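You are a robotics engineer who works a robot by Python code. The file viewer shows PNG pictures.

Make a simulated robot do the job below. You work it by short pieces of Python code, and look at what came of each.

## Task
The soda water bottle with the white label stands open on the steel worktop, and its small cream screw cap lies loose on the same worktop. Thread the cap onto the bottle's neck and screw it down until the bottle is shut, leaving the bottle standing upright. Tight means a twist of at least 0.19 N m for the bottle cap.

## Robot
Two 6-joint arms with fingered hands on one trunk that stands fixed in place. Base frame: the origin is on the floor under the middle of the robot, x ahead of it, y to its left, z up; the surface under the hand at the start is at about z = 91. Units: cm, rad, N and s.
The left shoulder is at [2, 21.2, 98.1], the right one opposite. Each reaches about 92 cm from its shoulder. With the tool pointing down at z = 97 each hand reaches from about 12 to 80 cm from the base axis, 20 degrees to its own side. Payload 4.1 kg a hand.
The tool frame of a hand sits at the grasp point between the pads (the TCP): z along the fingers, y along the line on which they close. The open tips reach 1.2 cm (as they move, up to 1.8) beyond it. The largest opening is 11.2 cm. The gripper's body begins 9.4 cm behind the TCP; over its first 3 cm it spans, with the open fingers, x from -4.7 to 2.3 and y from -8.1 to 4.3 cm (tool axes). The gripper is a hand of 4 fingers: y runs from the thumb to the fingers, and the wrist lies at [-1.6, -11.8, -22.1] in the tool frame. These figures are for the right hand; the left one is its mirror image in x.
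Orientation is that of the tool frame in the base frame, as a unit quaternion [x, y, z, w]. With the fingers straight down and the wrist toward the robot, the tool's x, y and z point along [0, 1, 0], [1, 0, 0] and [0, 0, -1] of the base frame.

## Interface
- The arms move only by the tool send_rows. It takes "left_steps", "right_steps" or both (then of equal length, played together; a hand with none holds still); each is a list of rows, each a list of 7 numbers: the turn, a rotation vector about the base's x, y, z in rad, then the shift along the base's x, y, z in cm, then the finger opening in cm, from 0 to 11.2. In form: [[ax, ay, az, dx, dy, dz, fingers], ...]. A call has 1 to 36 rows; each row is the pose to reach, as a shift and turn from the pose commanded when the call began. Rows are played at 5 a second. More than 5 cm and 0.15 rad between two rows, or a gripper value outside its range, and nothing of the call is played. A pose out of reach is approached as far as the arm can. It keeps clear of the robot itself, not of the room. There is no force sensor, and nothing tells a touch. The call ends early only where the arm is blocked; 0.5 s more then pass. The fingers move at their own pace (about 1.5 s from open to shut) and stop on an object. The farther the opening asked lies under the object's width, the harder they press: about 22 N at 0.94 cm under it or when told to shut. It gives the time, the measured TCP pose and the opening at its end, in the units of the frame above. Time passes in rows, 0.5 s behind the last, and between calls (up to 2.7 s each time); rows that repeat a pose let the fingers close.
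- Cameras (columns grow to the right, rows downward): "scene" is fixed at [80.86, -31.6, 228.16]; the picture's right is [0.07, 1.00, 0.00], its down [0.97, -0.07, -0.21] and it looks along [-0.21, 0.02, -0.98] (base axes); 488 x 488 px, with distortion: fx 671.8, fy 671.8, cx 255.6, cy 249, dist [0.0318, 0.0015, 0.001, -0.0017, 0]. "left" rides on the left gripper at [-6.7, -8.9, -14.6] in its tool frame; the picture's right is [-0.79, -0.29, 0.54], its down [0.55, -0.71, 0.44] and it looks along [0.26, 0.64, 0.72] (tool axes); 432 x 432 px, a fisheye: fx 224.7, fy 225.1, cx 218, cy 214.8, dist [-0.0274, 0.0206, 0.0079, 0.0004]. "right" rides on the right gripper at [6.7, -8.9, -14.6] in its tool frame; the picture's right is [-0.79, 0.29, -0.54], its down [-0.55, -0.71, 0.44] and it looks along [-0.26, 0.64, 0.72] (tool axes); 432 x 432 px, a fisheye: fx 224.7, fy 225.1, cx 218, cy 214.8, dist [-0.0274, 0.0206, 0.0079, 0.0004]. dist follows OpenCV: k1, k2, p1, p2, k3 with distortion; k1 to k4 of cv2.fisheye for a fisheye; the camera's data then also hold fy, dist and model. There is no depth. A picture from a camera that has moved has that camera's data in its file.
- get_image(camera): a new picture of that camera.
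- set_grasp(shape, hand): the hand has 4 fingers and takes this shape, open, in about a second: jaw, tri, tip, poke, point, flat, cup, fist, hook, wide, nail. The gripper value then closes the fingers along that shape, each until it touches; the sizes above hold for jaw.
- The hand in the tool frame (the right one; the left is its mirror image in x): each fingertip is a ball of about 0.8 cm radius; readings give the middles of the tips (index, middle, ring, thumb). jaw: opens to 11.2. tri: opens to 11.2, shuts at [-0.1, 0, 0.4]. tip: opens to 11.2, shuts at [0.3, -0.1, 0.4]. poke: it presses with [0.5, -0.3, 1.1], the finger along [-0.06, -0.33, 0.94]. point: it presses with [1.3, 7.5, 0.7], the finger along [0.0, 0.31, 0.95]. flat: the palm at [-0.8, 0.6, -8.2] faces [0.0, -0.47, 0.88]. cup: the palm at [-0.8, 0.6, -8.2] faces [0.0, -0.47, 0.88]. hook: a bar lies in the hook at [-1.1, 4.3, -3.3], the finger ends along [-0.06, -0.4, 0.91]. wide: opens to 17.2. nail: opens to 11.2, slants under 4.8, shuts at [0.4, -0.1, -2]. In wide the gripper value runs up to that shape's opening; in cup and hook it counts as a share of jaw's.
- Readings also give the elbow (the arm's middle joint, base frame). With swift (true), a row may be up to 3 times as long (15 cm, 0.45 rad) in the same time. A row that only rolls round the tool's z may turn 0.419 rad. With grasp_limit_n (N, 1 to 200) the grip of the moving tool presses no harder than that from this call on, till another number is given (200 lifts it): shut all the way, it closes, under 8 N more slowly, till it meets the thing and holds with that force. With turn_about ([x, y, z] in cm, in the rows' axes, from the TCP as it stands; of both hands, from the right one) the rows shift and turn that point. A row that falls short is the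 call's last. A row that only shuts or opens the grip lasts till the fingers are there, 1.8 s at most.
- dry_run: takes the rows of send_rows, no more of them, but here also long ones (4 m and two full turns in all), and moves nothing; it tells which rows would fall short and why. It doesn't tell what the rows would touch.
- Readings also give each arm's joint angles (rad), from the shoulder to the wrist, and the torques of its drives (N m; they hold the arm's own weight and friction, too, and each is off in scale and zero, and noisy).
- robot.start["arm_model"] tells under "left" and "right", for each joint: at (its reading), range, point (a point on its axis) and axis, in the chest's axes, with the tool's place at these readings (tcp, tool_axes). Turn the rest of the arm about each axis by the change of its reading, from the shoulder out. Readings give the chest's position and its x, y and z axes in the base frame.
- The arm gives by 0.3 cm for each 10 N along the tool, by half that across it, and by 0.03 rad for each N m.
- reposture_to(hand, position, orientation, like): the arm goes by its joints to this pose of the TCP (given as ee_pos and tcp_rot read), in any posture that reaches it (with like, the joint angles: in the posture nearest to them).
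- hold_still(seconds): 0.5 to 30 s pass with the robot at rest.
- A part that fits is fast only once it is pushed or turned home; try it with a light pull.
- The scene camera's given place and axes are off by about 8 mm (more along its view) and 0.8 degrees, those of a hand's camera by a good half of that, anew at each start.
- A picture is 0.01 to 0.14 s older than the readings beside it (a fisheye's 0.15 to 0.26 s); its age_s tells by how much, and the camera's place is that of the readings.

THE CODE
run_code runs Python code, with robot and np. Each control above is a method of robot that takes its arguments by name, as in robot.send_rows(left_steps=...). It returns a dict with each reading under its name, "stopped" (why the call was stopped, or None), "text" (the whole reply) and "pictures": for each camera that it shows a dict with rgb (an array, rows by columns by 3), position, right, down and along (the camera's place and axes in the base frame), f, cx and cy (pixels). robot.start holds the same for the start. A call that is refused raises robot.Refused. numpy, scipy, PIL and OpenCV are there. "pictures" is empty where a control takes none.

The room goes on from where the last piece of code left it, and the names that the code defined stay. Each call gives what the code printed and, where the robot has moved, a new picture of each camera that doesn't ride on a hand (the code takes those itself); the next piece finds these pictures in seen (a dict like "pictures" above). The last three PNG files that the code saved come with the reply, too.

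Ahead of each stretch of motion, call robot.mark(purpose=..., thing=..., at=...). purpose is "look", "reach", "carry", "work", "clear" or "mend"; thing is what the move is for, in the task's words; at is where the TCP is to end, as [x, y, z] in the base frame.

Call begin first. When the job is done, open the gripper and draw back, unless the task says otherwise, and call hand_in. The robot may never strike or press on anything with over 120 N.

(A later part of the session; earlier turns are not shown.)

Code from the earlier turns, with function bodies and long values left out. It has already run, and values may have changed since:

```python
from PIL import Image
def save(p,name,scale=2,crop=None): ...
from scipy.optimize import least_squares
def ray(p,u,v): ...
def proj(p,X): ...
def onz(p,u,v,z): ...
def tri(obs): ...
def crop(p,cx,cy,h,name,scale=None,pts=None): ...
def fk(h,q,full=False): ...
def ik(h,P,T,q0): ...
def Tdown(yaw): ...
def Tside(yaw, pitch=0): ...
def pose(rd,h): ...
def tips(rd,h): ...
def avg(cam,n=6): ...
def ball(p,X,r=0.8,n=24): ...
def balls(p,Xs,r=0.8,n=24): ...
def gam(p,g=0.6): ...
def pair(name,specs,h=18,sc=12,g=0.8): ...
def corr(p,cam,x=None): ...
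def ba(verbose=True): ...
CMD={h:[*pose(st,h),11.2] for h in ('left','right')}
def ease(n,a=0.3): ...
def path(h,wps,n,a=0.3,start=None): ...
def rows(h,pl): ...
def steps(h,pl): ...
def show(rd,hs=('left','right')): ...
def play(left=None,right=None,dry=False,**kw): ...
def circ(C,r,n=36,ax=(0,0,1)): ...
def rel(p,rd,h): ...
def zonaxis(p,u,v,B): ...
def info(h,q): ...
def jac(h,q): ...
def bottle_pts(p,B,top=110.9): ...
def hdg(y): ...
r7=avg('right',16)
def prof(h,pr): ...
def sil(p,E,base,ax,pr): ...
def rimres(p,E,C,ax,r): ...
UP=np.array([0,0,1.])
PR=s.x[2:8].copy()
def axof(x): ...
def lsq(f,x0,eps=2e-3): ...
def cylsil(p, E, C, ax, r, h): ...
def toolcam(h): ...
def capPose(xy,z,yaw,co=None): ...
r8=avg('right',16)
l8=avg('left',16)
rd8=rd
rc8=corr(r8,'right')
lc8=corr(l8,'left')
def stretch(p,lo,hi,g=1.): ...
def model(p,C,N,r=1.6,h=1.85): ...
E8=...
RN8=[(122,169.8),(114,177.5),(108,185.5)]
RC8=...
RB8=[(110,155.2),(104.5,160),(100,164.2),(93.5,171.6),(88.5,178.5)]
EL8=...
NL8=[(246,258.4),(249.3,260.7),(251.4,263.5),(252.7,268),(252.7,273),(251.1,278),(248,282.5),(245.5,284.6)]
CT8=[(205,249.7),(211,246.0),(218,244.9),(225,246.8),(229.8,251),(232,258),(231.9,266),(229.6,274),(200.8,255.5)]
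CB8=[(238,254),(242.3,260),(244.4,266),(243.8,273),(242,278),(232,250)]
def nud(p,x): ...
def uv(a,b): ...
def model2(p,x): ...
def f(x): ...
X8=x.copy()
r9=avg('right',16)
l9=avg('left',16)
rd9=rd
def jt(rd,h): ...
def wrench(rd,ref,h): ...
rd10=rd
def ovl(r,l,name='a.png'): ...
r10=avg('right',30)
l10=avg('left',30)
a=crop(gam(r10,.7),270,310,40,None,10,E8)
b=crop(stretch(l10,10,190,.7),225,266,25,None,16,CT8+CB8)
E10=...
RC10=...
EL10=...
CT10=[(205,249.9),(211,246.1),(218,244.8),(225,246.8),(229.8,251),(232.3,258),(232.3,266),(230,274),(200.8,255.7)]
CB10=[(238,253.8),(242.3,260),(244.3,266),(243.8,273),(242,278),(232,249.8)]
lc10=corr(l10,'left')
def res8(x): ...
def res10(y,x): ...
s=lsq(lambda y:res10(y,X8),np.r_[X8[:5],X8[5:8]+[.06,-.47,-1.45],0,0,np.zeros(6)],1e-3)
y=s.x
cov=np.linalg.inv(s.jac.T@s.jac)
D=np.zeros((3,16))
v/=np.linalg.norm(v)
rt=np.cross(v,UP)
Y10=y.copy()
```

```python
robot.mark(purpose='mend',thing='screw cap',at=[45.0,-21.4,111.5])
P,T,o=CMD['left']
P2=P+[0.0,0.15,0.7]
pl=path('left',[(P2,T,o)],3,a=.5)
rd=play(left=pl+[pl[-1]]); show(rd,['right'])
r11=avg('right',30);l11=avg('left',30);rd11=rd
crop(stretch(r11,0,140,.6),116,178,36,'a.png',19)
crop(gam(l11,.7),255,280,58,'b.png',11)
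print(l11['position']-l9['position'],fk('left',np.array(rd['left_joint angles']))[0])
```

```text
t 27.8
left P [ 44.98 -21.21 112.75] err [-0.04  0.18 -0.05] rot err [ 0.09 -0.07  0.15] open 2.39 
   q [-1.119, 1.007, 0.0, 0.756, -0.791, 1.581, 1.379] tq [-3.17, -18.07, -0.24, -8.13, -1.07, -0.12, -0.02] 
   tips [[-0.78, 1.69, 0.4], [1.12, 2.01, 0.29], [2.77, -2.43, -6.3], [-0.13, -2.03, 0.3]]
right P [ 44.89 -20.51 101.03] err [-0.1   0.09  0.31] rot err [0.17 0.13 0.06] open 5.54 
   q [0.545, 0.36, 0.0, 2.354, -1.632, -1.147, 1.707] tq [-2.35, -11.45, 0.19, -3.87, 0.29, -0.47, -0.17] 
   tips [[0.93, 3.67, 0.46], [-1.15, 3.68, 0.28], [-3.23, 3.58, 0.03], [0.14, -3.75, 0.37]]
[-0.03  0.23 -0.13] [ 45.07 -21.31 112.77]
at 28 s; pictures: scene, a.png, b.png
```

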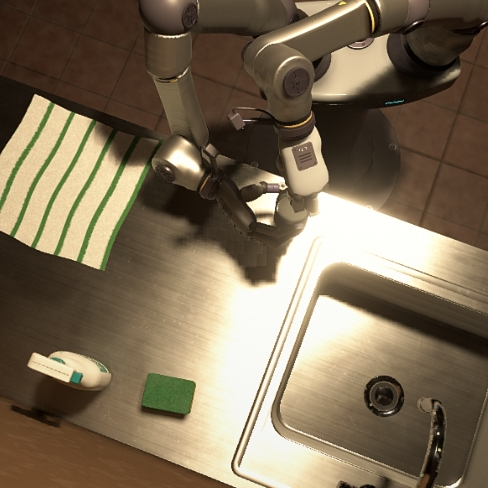

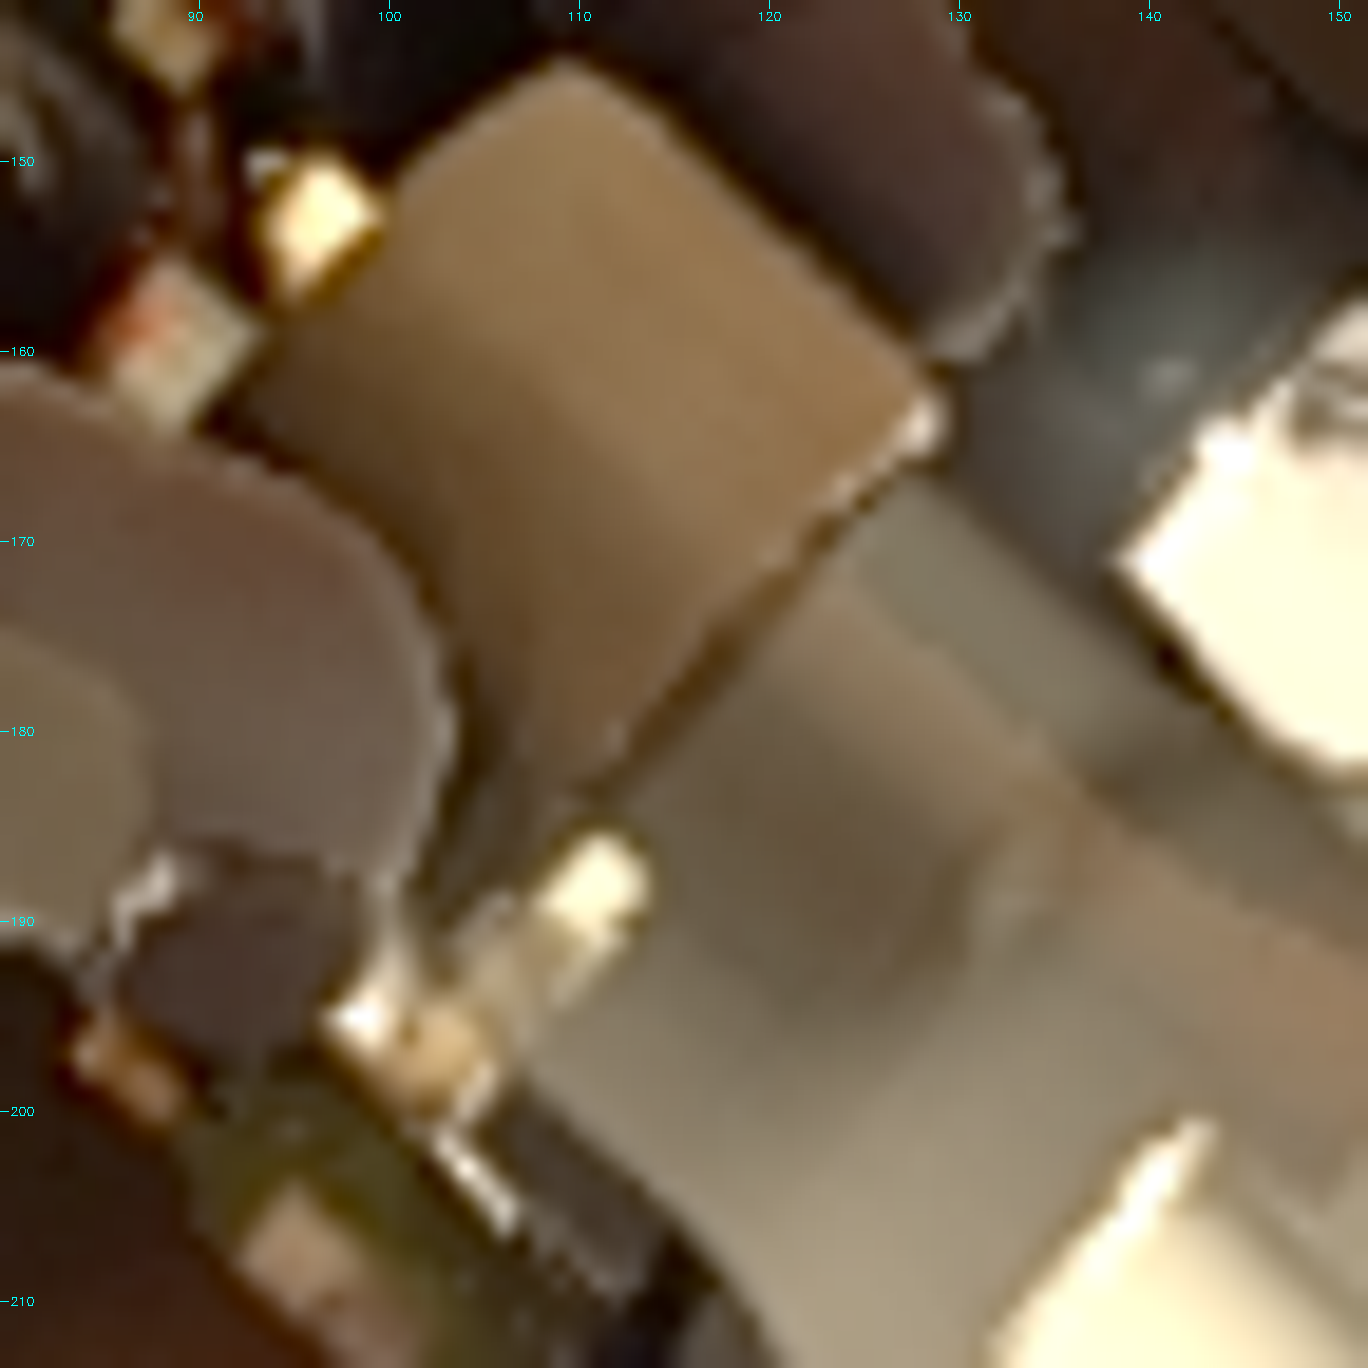

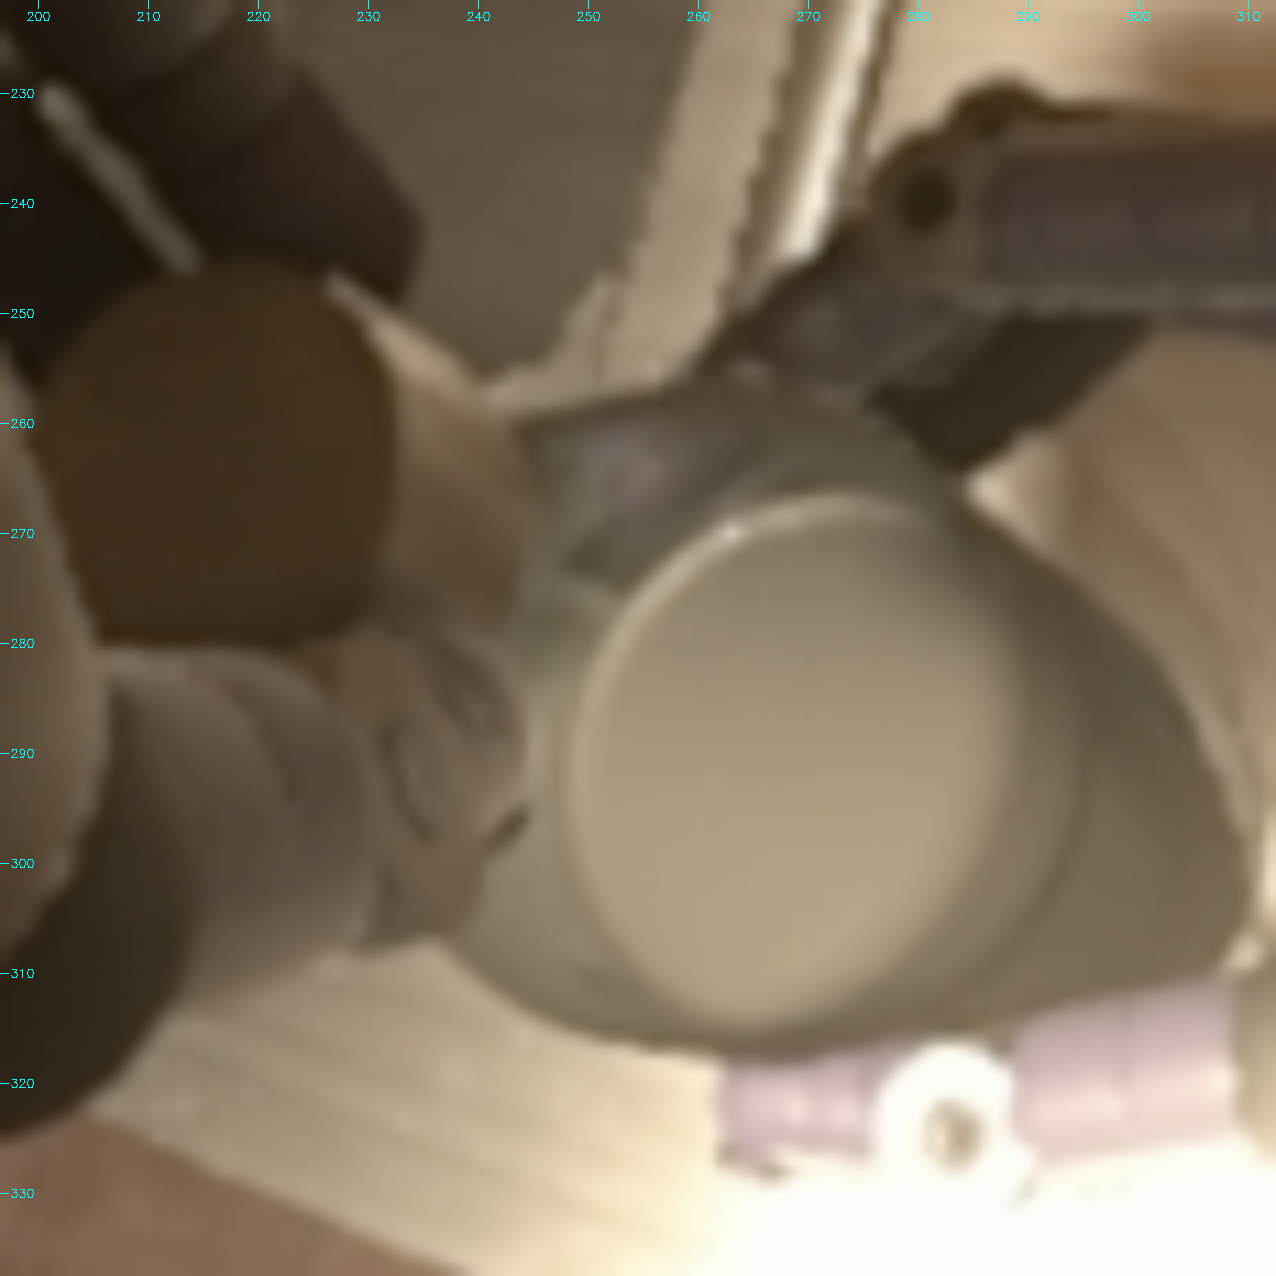

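```python
RC11=[(109.3,144.5),(105,146.8),(100,151.6),(93,159),(113,146.7),(120,153.5),(127,160.3),(129.3,163.3)]
RB11=[(124,166.3),(120,170.3),(116,174.8),(112,179.6)]
E11=[(128.5,167.2),(134,171.4),(139,175.7)]+E10[3:10]+[(110,200.7),(116,206)]+E10[12:]
EL11=[(237.5,308.5),(242,312.7),(249,315.8),(258,317.6),(267,318.3),(277,316.6),(288,314.5),(308.5,308.7),(310.6,303),(309,294),(304,283.5),(298,276.5),(291,271.3),(285,267.3),(246,259),(256,256.9)]
def fitstep(l,E,RC,RB,EL,CT,CB,y0):
    lc=corr(l,'left'); x=X8
    def res(y):
        N=y[:3];ab=uv(y[3],y[4]);C=y[5:8];ac=uv(y[8],y[9]);r,h=x[10],x[11]
        pr=nud(rc8,x[12:18]);pl=nud(nud(lc,x[18:24]),y[10:16]); P2=PR.copy();P2[4]=x[24]; b=N-ab*x[24]
        return np.r_[sil(pr,E,b,ab,P2),cylsil(pr,RC,C,ac,r,h),rimres(pr,RB,C,ac,r) if RB else [],sil(pl,EL,b,ab,P2)*.7,rimres(pl,CT,C+ac*h,ac,r-.04),cylsil(pl,CB,C,ac,r,h),
          y[10:13]/.2,y[13:16]/.005,y[8:10]/.06,(N[2]-x[2]+.02)/.03]
    s=lsq(res,y0,1e-3);y=s.x;cov=np.linalg.inv(s.jac.T@s.jac)
    print('N',y[:3],np.degrees(y[3:5]),'C',y[5:8],np.degrees(y[8:10]),y[10:13],np.degrees(y[13:16]));print(s.fun)
    D=np.zeros((3,16));D[:,:3]=-np.eye(3);D[:,5:8]=np.eye(3);print('C-N',D@y,'sd',np.sqrt(np.diag(D@cov@D.T)),'away',(D@y)@v,'right',(D@y)@rt)
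    return y
Y11=fitstep(l11,E11,RC11,RB11,EL11,CT8,CB8,np.r_[Y10[:5],Y10[5:8]+[-.05,.15,.1],0,0,np.zeros(6)])
```

```text
N [ 44.87 -21.03 111.05] [-0.58 -0.45] C [ 45.05 -20.8  111.1 ] [ 0.21 -0.44] [ 0.12  0.   -0.15] [-0.09 -0.12 -0.08]
[-0.21  0.34  0.35 -0.17  0.06  0.15  0.78  0.5  -0.18 -0.61 -0.47 -0.58
  0.02 -0.29 -0.48 -0.13  0.75  0.73  0.3   0.04 -0.42 -0.02 -0.    0.17
 -0.13 -0.22 -0.1  -0.07  0.04  0.29 -0.1  -0.15 -0.24 -0.41 -0.61  0.4
  0.02  0.14 -0.07  0.09  1.04  1.29  0.99  0.8   0.68 -1.05 -2.97  1.12
  0.9  -0.57 -0.45  0.47  0.05 -0.54  0.04 -0.39  0.43  0.29 -0.2  -0.14
  0.2  -0.25 -0.2   0.54 -0.15  0.46 -0.15  0.15 -0.02 -0.05  0.51  0.6
  0.02 -0.74 -0.33 -0.43 -0.29  0.06 -0.13  0.19]
C-N [0.18 0.23 0.05] sd [0.1  0.15 0.05] away 0.2923468764217896 right 0.03314594425289023
at 28 s; pictures: none, as the robot has not moved
```

```python
from scipy.ndimage import map_coordinates
def profl(p,c,n,L=4,w=3):
    g=np.asarray(p['rgb'],float).mean(2); n=np.array(n,float);n/=np.linalg.norm(n);t=np.array([-n[1],n[0]])
    s=np.arange(-L,L+.01,.1); out=np.zeros(len(s))
    for k in np.arange(-w,w+.1,.5):
        q=np.array(c)+s[:,None]*n+k*t; out+=map_coordinates(g,[q[:,1],q[:,0]],order=3)
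    return s,out/len(np.arange(-w,w+.1,.5))
def edge(p,c,n,sg,L=3,w=3):
    s,o=profl(p,c,n,L,w); d=np.gradient(o)*sg; d=np.clip(d-0.4*d.max(),0,None); i=d.argmax(); m=np.abs(s-s[i])<1.3
    return (s*d*m).sum()/(d*m).sum()
for nm,c,n,sg in [('neckR',(133,170),(.65,-.76),-1),('neckL',(112,202),(.65,-.76),1),('shoulderL',(126,222),(.87,-.49),1),('shoulderR',(204,200),(.45,-.89),1),('bodyL',(170,282),(.55,-.83),1),('base',(294,324),(.75,.66),1)]:
    print(nm,[round(float(edge(p,c,n,sg)),2) for p in (r7,r8,r9,r10,r11)])
for nm,p,c in [('8',r8,(106,144.7)),('9',r9,(120,149.3)),('10',r10,(123,153.5)),('11',r11,(120,153.5))]:
    e=edge(p,c,(.69,-.72),-1,w=5); u=np.array(c)+e*np.array([.69,-.72]); o,d=ray(nud(rc8,X8[12:18]),*u); dh=d[:2]/np.linalg.norm(d[:2]); print(nm,'cap right edge offset from N8',np.cross(dh,X8[:2]-o[:2]))
for nm,p in [('8',r8),('9',r9),('10',r10),('11',r11)]:
    out=[]
    for c,sg in (((133,170),-1),((112,202),1)):
        e=edge(p,c,(.65,-.76),sg); u=np.array(c)+e*np.array([.65,-.76]); o,d=ray(nud(rc8,X8[12:18]),*u); dh=d[:2]/np.linalg.norm(d[:2]); out.append(np.cross(dh,X8[:2]-o[:2]))
    print(nm,'neck edges',np.round(out,3),'centre',np.mean(out).round(3))
```

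```text
neckR [0.21, 0.45, -0.84, -0.97, -0.93]
neckL [0.59, 0.81, -0.41, -0.56, -0.48]
shoulderL [0.43, 0.38, -0.44, -0.52, -0.43]
shoulderR [0.19, 0.19, -0.42, -0.44, -0.43]
bodyL [0.83, 0.21, 0.19, 0.22, 0.22]
base [0.03, 0.0, 0.0, 0.07, 0.08]
8 cap right edge offset from N8 1.322780554613157
9 cap right edge offset from N8 1.7415866336286667
10 cap right edge offset from N8 1.6674241560070682
11 cap right edge offset from N8 1.549493431915752
8 neck edges [ 1.34 -1.33] centre 0.006
9 neck edges [ 1.25 -1.42] centre -0.083
10 neck edges [ 1.24 -1.43] centre -0.093
11 neck edges [ 1.24 -1.42] centre -0.089
at 28 s; pictures: none, as the robot has not moved
```

```python
_=fitstep(l8,E8,RC8,RB8,EL8,CT8,CB8,np.r_[X8[:10],np.zeros(6)])
print('with rim: away',(X8[5:8]-X8[:3])@v)
# differential: camera rotation/translation from the static background, bottle shift from the liquid ring
def gray(p): return np.asarray(p['rgb'],np.float32).mean(2)
def track(a,b,pt,h=7,g=(0,0)):
    A=gray(a);B=gray(b); ys,xs=np.mgrid[-h:h+1,-h:h+1]
    Ta=map_coordinates(A,[pt[1]+ys,pt[0]+xs],order=3);Ta=(Ta-Ta.mean())/Ta.std()
    def f(d):
        Tb=map_coordinates(B,[pt[1]+ys+d[1],pt[0]+xs+d[0]],order=1);return ((Tb-Tb.mean())/Tb.std()-Ta).ravel()
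    best=min(((np.sum(f((i+g[0],j+g[1]))**2),i+g[0],j+g[1]) for i in range(-4,5) for j in range(-4,5)))
    s=least_squares(f,np.array(best[1:])+.3,diff_step=None); return np.array(pt)+s.x,np.sqrt(np.mean(s.fun**2))
def ringpts(p,c):
    out=[]
    for a in np.radians(np.arange(150,291,10)):
        n=np.array([np.cos(a),np.sin(a)]); rad=1/np.hypot(np.cos(a-.25)/19.5,np.sin(a-.25)/23.5); c0=np.array(c)+n*rad
        out.append(c0+n*edge(p,c0,n,-1,3,1.5))
    return out
RG={k:ringpts(p,c) for k,p,c in [('8',l8,(274.5,291)),('9',l9,(267.8,291.3)),('10',l10,(265.8,290.7)),('11',l11,(268.2,290.3))]}
Image.fromarray(np.hstack([crop(gam(p,.8),270,288,30,None,7,RG[k]) for k,p in (('8',l8),('9',l9),('10',l10),('11',l11))])).save('a.png')
```

```text
N [ 44.88 -21.18 111.05] [-0.49 -1.02] C [ 44.9  -20.62 112.41] [ 0.54 -0.32] [ 0.03 -0.   -0.05] [0.01 0.01 0.01]
[ 0.25  0.34  0.1  -0.38  0.01  0.14  0.8   0.33 -0.5  -0.86 -0.6  -0.5
  0.21 -0.15 -0.38 -0.2   0.63  0.62  0.22  0.05 -0.43 -0.09  0.12  0.34
 -0.04 -0.11 -0.06  0.05 -0.17  0.08  0.   -0.05 -0.12 -0.25 -0.19 -0.14
  0.11  0.31 -0.49 -0.25 -0.21  0.1   0.21  0.21  0.34  0.35  0.66  0.86
  0.82  0.37 -1.52 -2.71  0.99  0.6  -0.46 -0.47  0.29 -0.31  0.14 -0.46
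 -0.31  0.33  0.16 -0.23 -0.22  0.22 -0.25 -0.17  0.54 -0.2   0.42 -0.21
  0.07 -0.09 -0.12  0.47  0.17 -0.01 -0.23  0.03  0.03  0.03  0.16 -0.09
  0.06]
C-N [0.01 0.56 1.36] sd [0.1  0.14 0.04] away 0.4806049261290873 right -0.279140671818485
with rim: away 0.36643475988202245
at 28 s; pictures: a.png
```

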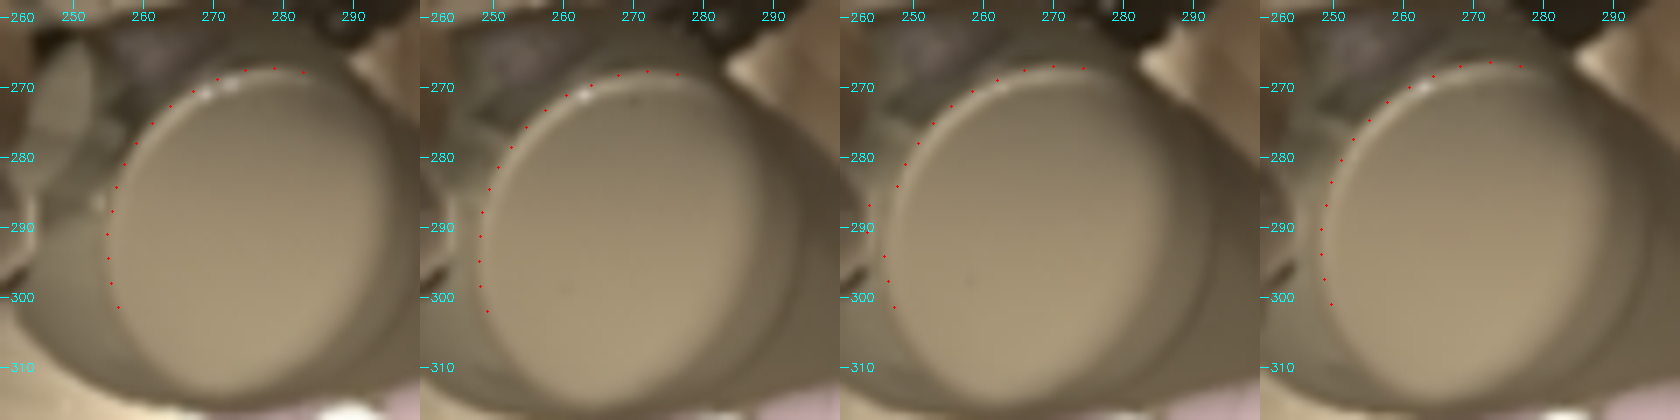

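```python
robot.mark(purpose='carry',thing='screw cap',at=[45.0,-21.5,111.6])
P,T,o=CMD['left']
P1=P+[-0.085,-0.125,0.03]
pl=[(P1,T,o),(P1+[0,0,-.1],T,o),(P1+[0,0,-.35],T,o),(P1+[0,0,-.55],T,o),(P1+[0,0,-.6],T,o),(P1+[0,0,-.6],T,o)]
rd=play(left=pl); show(rd,['right'])
r12=avg('right',30);l12=avg('left',30);rd12=rd
a=crop(stretch(r12,0,140,.6),118,180,36,None,12);b=crop(gam(l12,.7),240,275,54,None,8)
Image.fromarray(np.hstack([a,b])).save('a.png')
print(l12['position']-l11['position'],fk('left',np.array(rd['left_joint angles']))[0])
```

```text
t 29.2
left P [ 45.02 -21.31 112.64] err [0.08 0.2  0.41] rot err [-0.18 -0.44  0.25] open 2.39 
   q [-1.122, 0.997, 0.0, 0.787, -0.792, 1.566, 1.398] tq [-2.29, -15.94, -0.35, -5.21, -0.52, 0.17, -0.02] 
   tips [[-0.78, 1.69, 0.4], [1.12, 2.01, 0.29], [2.77, -2.43, -6.3], [0.01, -2.16, 0.26]]
right P [ 44.88 -20.51 101.04] err [-0.11  0.09  0.32] rot err [ 0.22  0.18 -0.  ] open 5.54 
   q [0.545, 0.36, 0.0, 2.354, -1.632, -1.147, 1.709] tq [-2.29, -11.45, 0.29, -3.77, 0.36, -0.41, -0.22] 
   tips [[0.93, 3.67, 0.46], [-1.15, 3.68, 0.28], [-3.23, 3.58, 0.03], [0.1, -3.65, 0.36]]
[-0.09 -0.01 -0.26] [ 44.91 -21.43 112.54]
at 29 s; pictures: scene, a.png
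```

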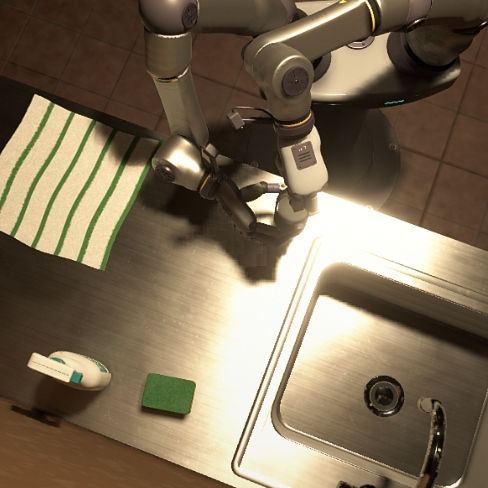

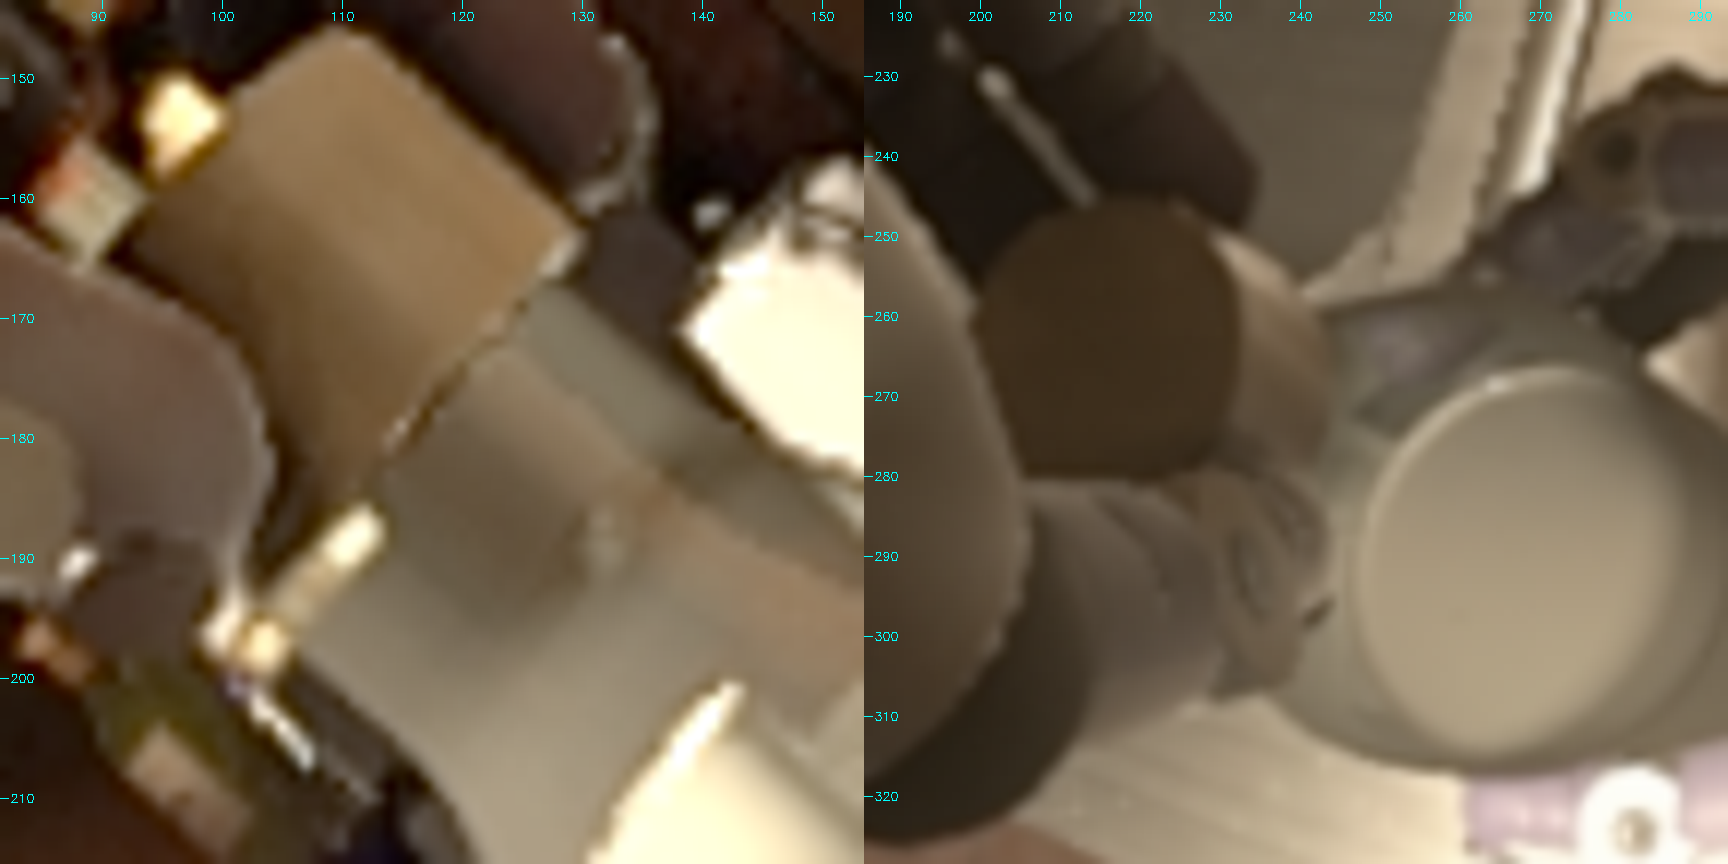

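```python
rcam=nud(rc8,X8[12:18])
def latof(u):
    o,d=ray(rcam,*u); dh=d[:2]/np.linalg.norm(d[:2]); w=X8[:2]-o[:2]; return dh[0]*w[1]-dh[1]*w[0]
def neckc(p):
    out=[]
    for c,sg in (((135,172),-1),((114,204),1)):
        e=edge(p,c,(.65,-.76),sg,w=2); out.append(latof(np.array(c)+e*np.array([.65,-.76])))
    return np.round(out,3),np.mean(out).round(3)
for nm,p,c in [('10',r10,(123,153.5)),('11',r11,(120,153.5)),('12',r12,(121,154))]:
    c=np.array(c);n=np.array([.69,-.72]);t=np.array([.72,.69])
    print(nm,neckc(p),[round(latof(c+k*t+edge(p,c+k*t,n,-1,w=2)*n),3) for k in (-7,-3,1,5,8)])
crop(stretch(r12,0,140,.6),116,178,36,'a.png',19)
crop(gam(l12,.7),255,280,58,'b.png',11)
```

```text
10 (array([ 1.24, -1.42]), np.float64(-0.09)) [np.float64(1.674), np.float64(1.666), np.float64(1.669), np.float64(1.665), np.float64(1.654)]
11 (array([ 1.24, -1.42]), np.float64(-0.088)) [np.float64(1.553), np.float64(1.552), np.float64(1.548), np.float64(1.547), np.float64(1.546)]
12 (array([ 1.23, -1.44]), np.float64(-0.1)) [np.float64(1.536), np.float64(1.537), np.float64(1.536), np.float64(1.542), np.float64(1.54)]
at 29 s; pictures: a.png, b.png
```

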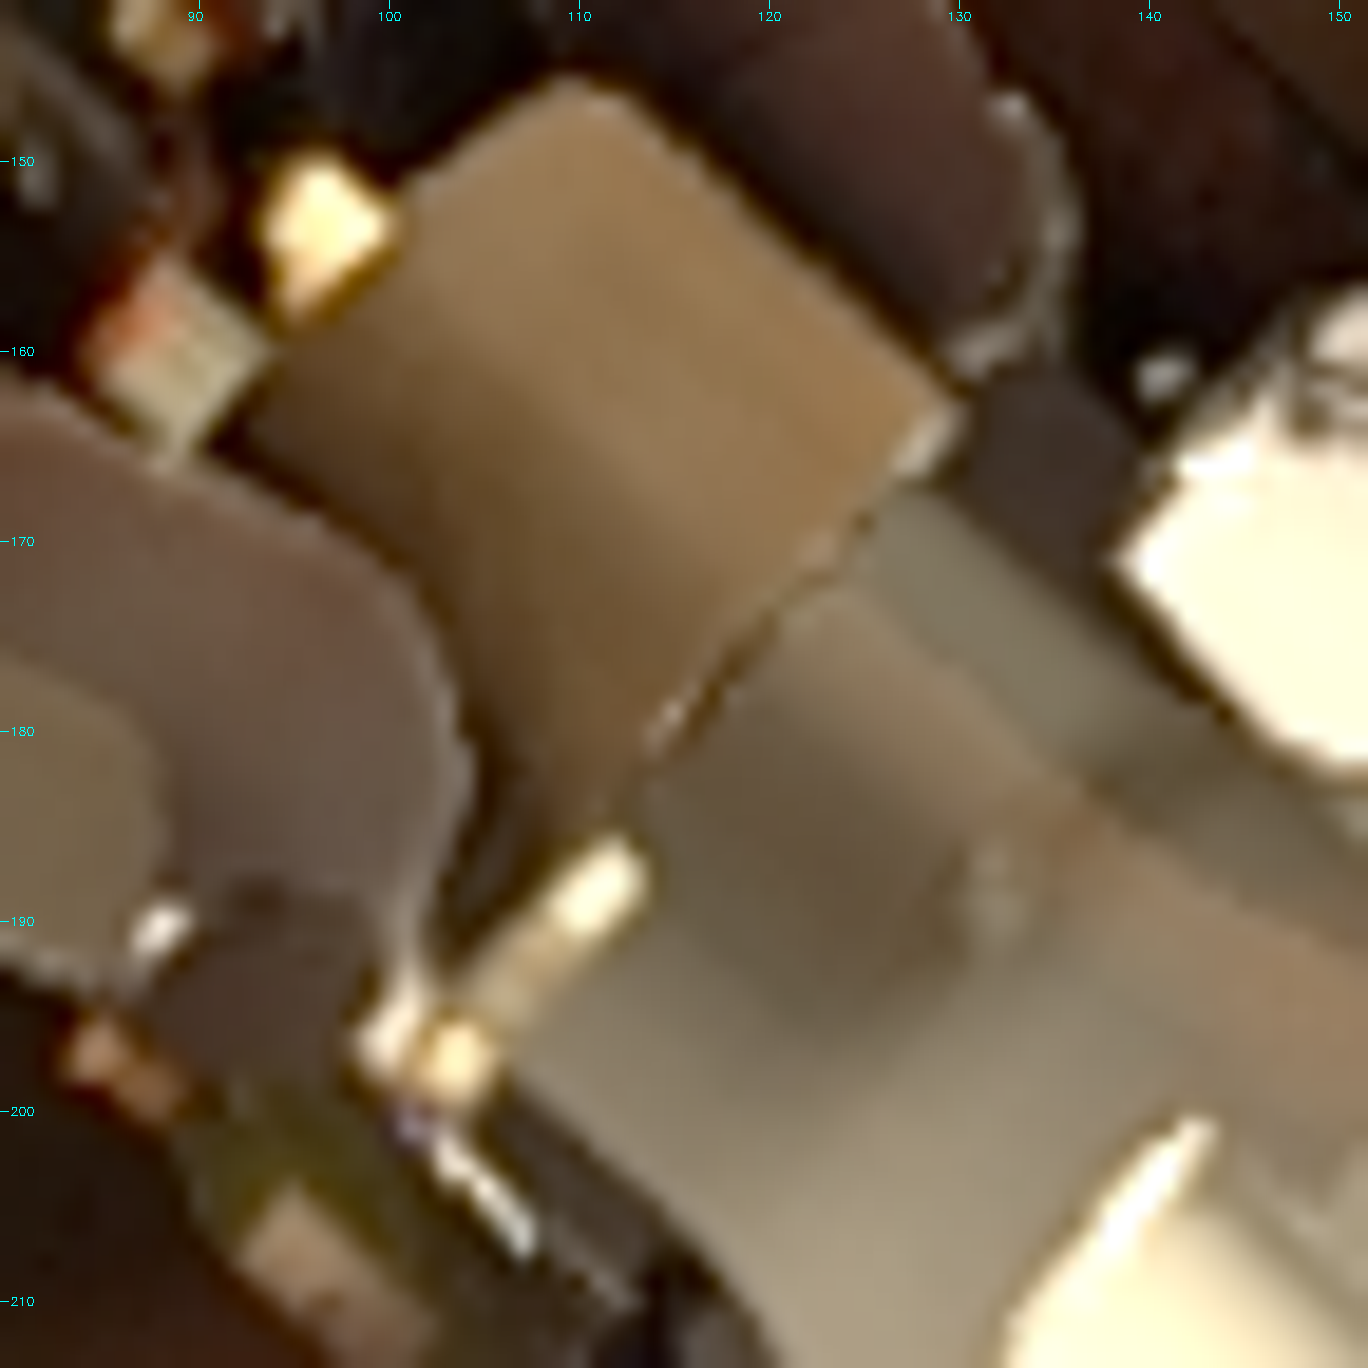

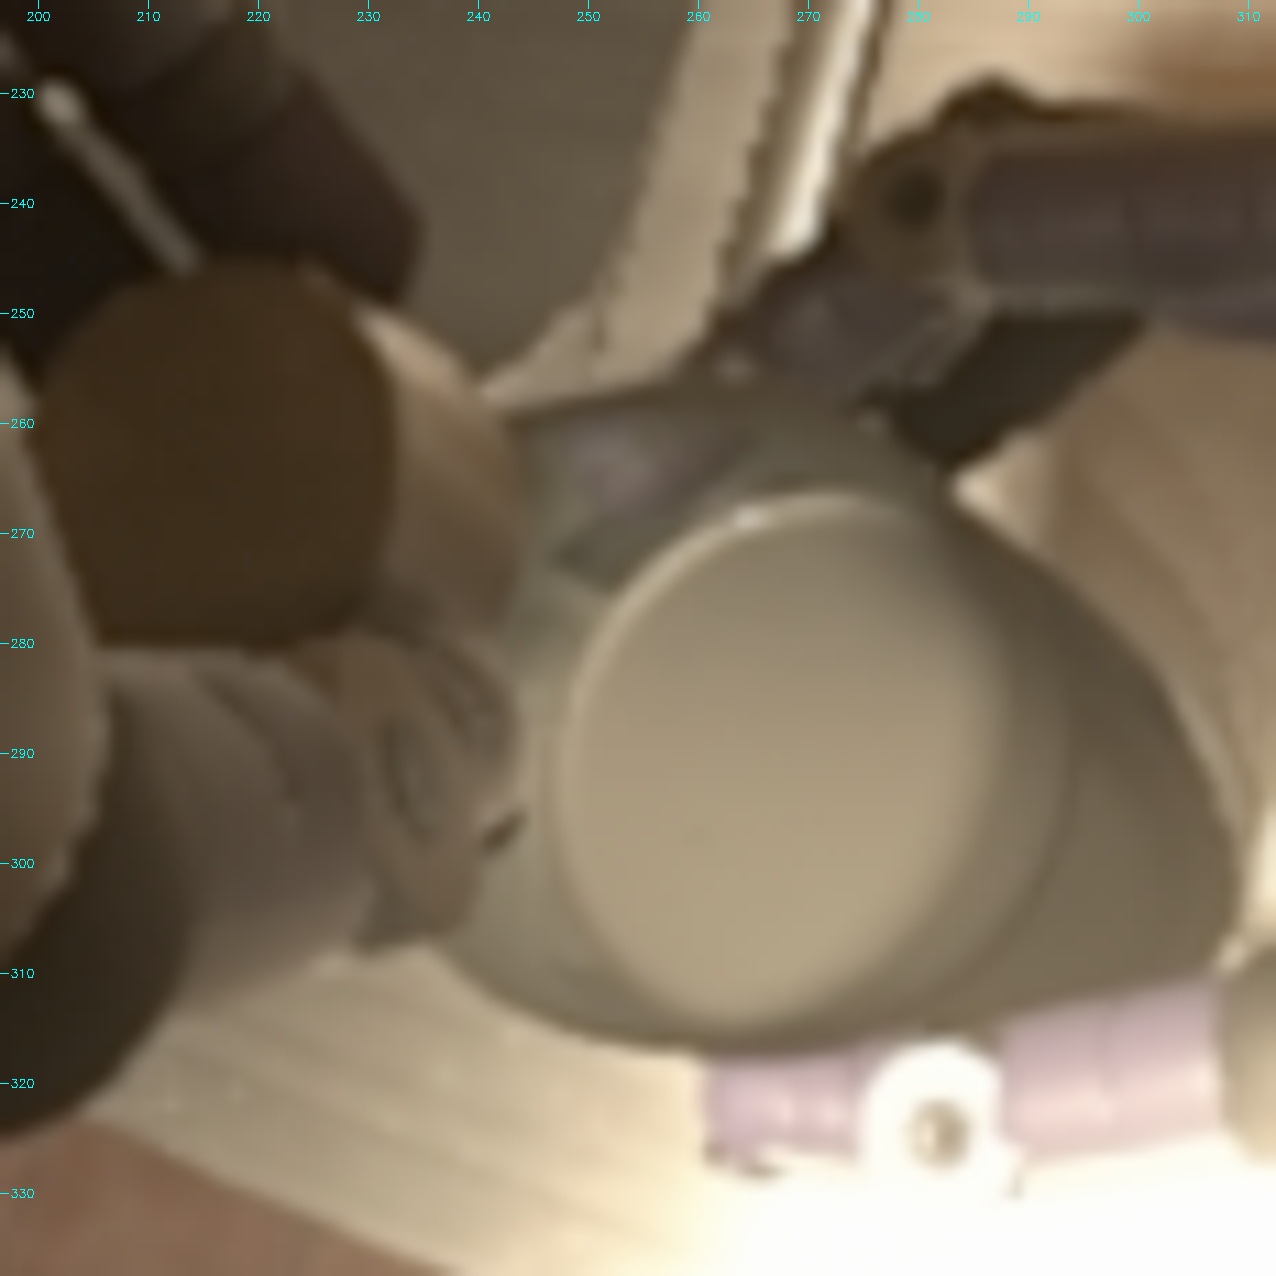

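```python
CO=np.array([0.35,-0.04,0])
P,T,o=CMD['left']; AX=P+T@CO; YAW=17.; print(AX)
def turnrows(ax0,ax1,y0,y1,n,o,a=.3):
    s=ease(n,a); out=[]
    for k in s:
        A=ax0+(ax1-ax0)*k; P,T=capPose(A[:2],A[2],y0+(y1-y0)*k,CO); out.append((P,T,o))
    return out
robot.mark(purpose='work',thing='screw cap',at=[float(AX[0]),float(AX[1]),112.0])
pl=turnrows(AX,AX.copy(),YAW,-35,8,o,.35); print(steps('left',pl))
rd=play(left=pl+[pl[-1]]); show(rd,['right']); YAW=-35
r13=avg('right',30);l13=avg('left',30);rd13=rd
a=crop(stretch(r13,0,140,.6),118,180,36,None,12);b=crop(gam(l13,.7),240,275,54,None,8)
Image.fromarray(np.hstack([a,b])).save('a.png');print(neckc(r13))
```

```text
[ 44.8  -21.19 112.23]
(np.float64(0.061406153619732284), 0.17453292519943306)
t 31.5
left P [ 44.76 -21.33 112.23] err [ 0.13  0.17 -0.  ] rot err [-0.15 -0.21  0.03] open 2.38 
   q [-1.019, 0.719, 0.0, 1.201, -0.506, 0.949, 0.557] tq [-3.51, -15.42, -0.21, -9.38, -0.88, -0.7, 0.06] 
   tips [[-0.78, 1.69, 0.4], [1.08, 1.98, 0.38], [2.77, -2.43, -6.3], [0.08, -2.09, 0.28]]
right P [ 44.9  -20.54 101.05] err [-0.09  0.06  0.33] rot err [ 0.17  0.23 -0.06] open 5.55 
   q [0.545, 0.358, 0.0, 2.354, -1.632, -1.147, 1.71] tq [-2.44, -11.27, 0.31, -3.84, 0.09, -0.46, -0.24] 
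   tips [[0.93, 3.67, 0.46], [-1.15, 3.68, 0.28], [-3.26, 3.73, -0.04], [0.1, -3.65, 0.36]]
(array([ 1.23, -1.43]), np.float64(-0.102))
at 31 s; pictures: scene, a.png
```

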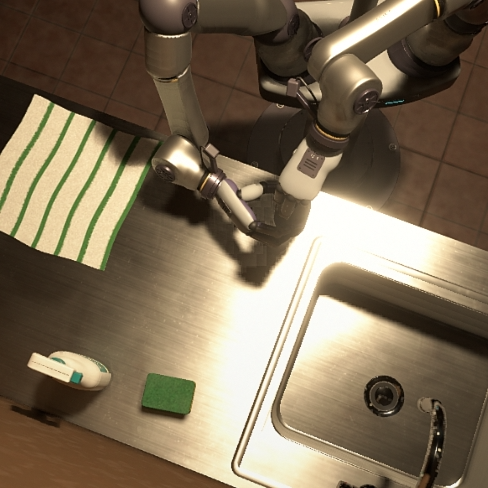

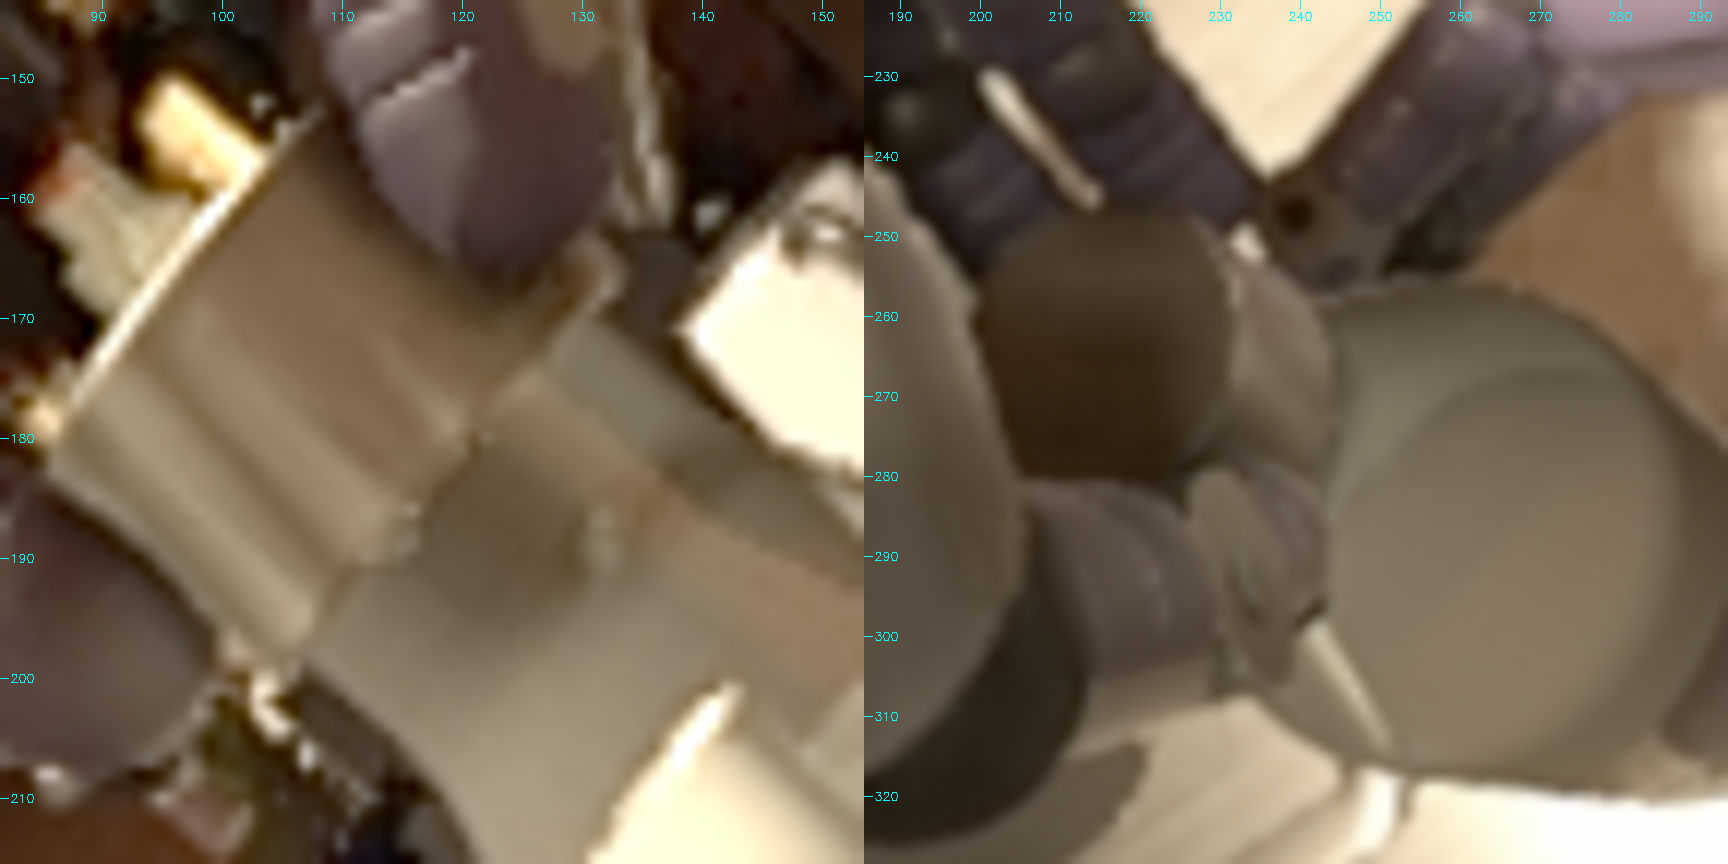

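```python
P,T,o=CMD['left']
pl=path('left',[(P+[0,0,-.65],T,o)],3,a=.5)
rd=play(left=pl+[pl[-1]]); show(rd,['right'])
r14=avg('right',16);l14=avg('left',16);rd14=rd
def look(r,l,name='a.png'):
    a=crop(stretch(r,0,140,.6),120,182,36,None,12);b=crop(gam(l,.7),240,275,54,None,8)
    Image.fromarray(np.hstack([a,b])).save(name)
look(r14,l14);print(fk('left',np.array(rd['left_joint angles']))[0],l14['position']-l13['position'])
```

```text
t 32.8
left P [ 44.6  -21.37 111.5 ] err [-0.03  0.13 -0.08] rot err [-0.05 -0.15  0.03] open 2.38 
   q [-1.018, 0.714, 0.0, 1.236, -0.517, 0.923, 0.574] tq [-3.44, -15.44, -0.34, -9.57, -0.83, -0.63, -0.01] 
   tips [[-0.78, 1.69, 0.4], [1.08, 1.98, 0.38], [2.77, -2.43, -6.3], [0.08, -2.09, 0.28]]
right P [ 44.92 -20.55 101.04] err [-0.07  0.05  0.32] rot err [ 0.17  0.23 -0.06] open 5.55 
   q [0.545, 0.36, 0.0, 2.354, -1.632, -1.147, 1.71] tq [-2.36, -11.3, 0.27, -3.37, 0.02, -0.43, -0.28] 
   tips [[0.93, 3.67, 0.46], [-1.15, 3.68, 0.28], [-3.26, 3.73, -0.04], [0.1, -3.65, 0.36]]
[ 44.66 -21.44 111.51] [-0.21  0.07 -0.75]
at 33 s; pictures: scene, a.png
```

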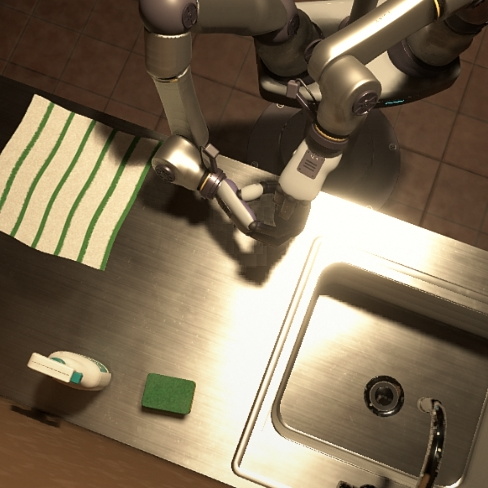

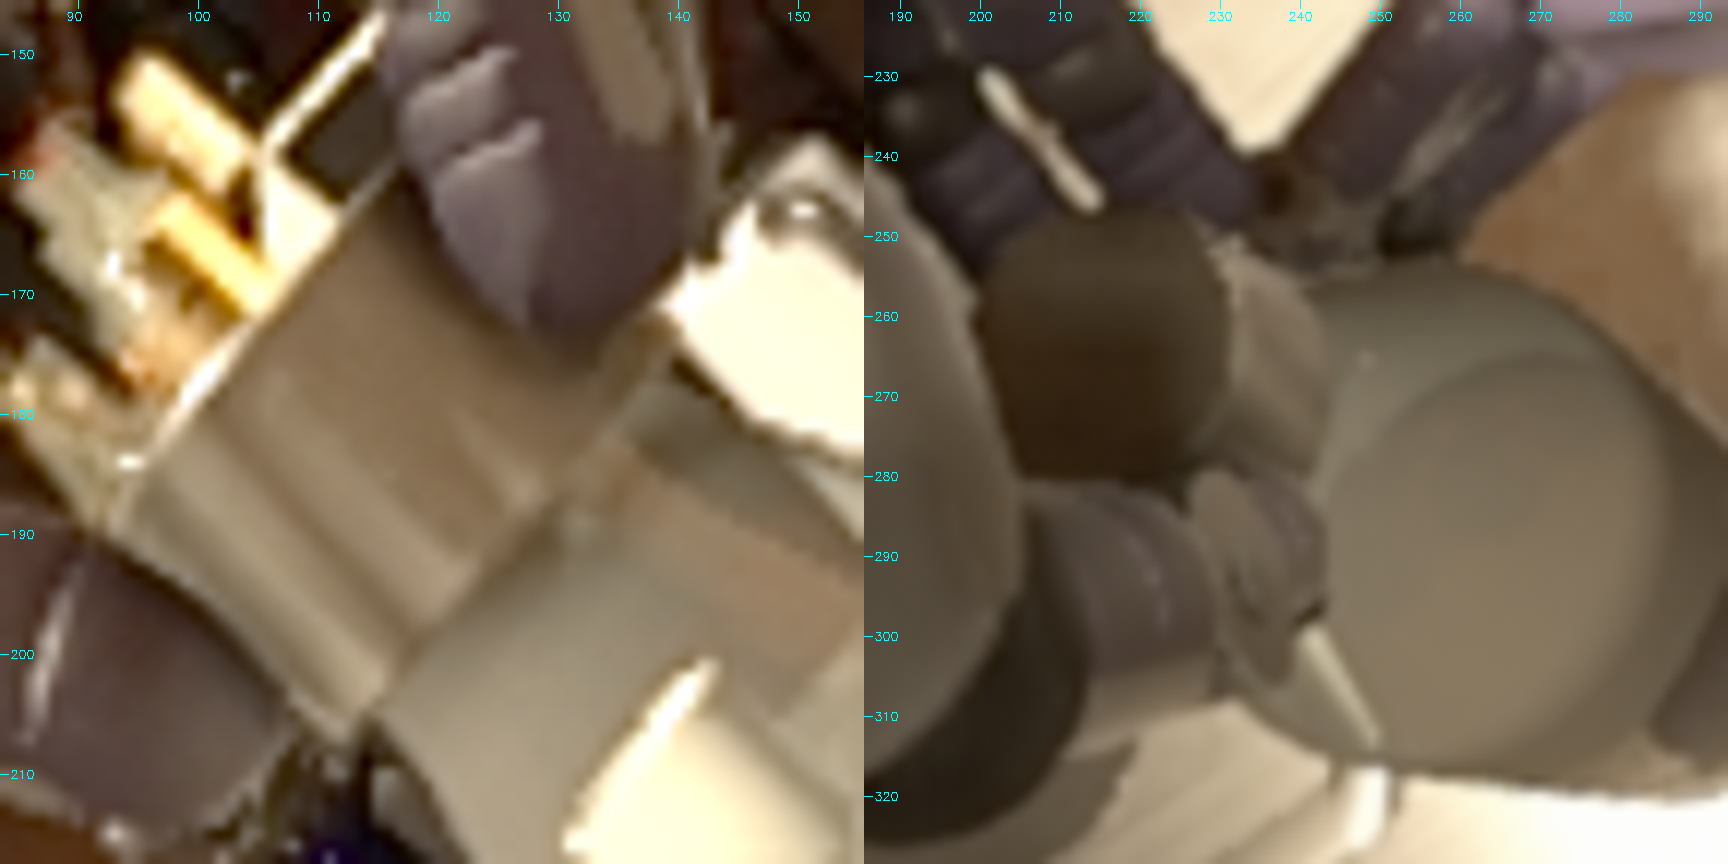

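```python
P,T,o=CMD['left']
pl=path('left',[(P+[0,0,-.5],T,o)],3,a=.5)
rd=play(left=pl+[pl[-1]]); show(rd,['right'])
r15=avg('right',16);l15=avg('left',16);rd15=rd
look(r15,l15);print(fk('left',np.array(rd['left_joint angles']))[0],l15['position']-l14['position'])
```

```text
t 34.1
left P [ 44.7  -21.32 111.34] err [0.07 0.18 0.26] rot err [-0.35 -0.31  0.13] open 2.38 
   q [-1.018, 0.709, 0.0, 1.257, -0.525, 0.908, 0.585] tq [-3.73, -13.61, -0.27, -6.85, -0.4, -0.3, 0.04] 
   tips [[-0.78, 1.69, 0.4], [1.08, 1.98, 0.38], [2.77, -2.43, -6.3], [0.08, -2.09, 0.28]]
right P [ 44.9  -20.56 101.04] err [-0.09  0.04  0.32] rot err [ 0.17  0.23 -0.06] open 5.55 
   q [0.545, 0.358, 0.0, 2.354, -1.632, -1.147, 1.71] tq [-2.65, -11.3, 0.36, -3.46, 0.1, -0.36, -0.27] 
   tips [[0.93, 3.67, 0.46], [-1.15, 3.68, 0.28], [-3.22, 3.7, 0.12], [0.1, -3.65, 0.36]]
[ 44.59 -21.41 111.22] [-0.08  0.1  -0.2 ]
at 34 s; pictures: scene, a.png
```

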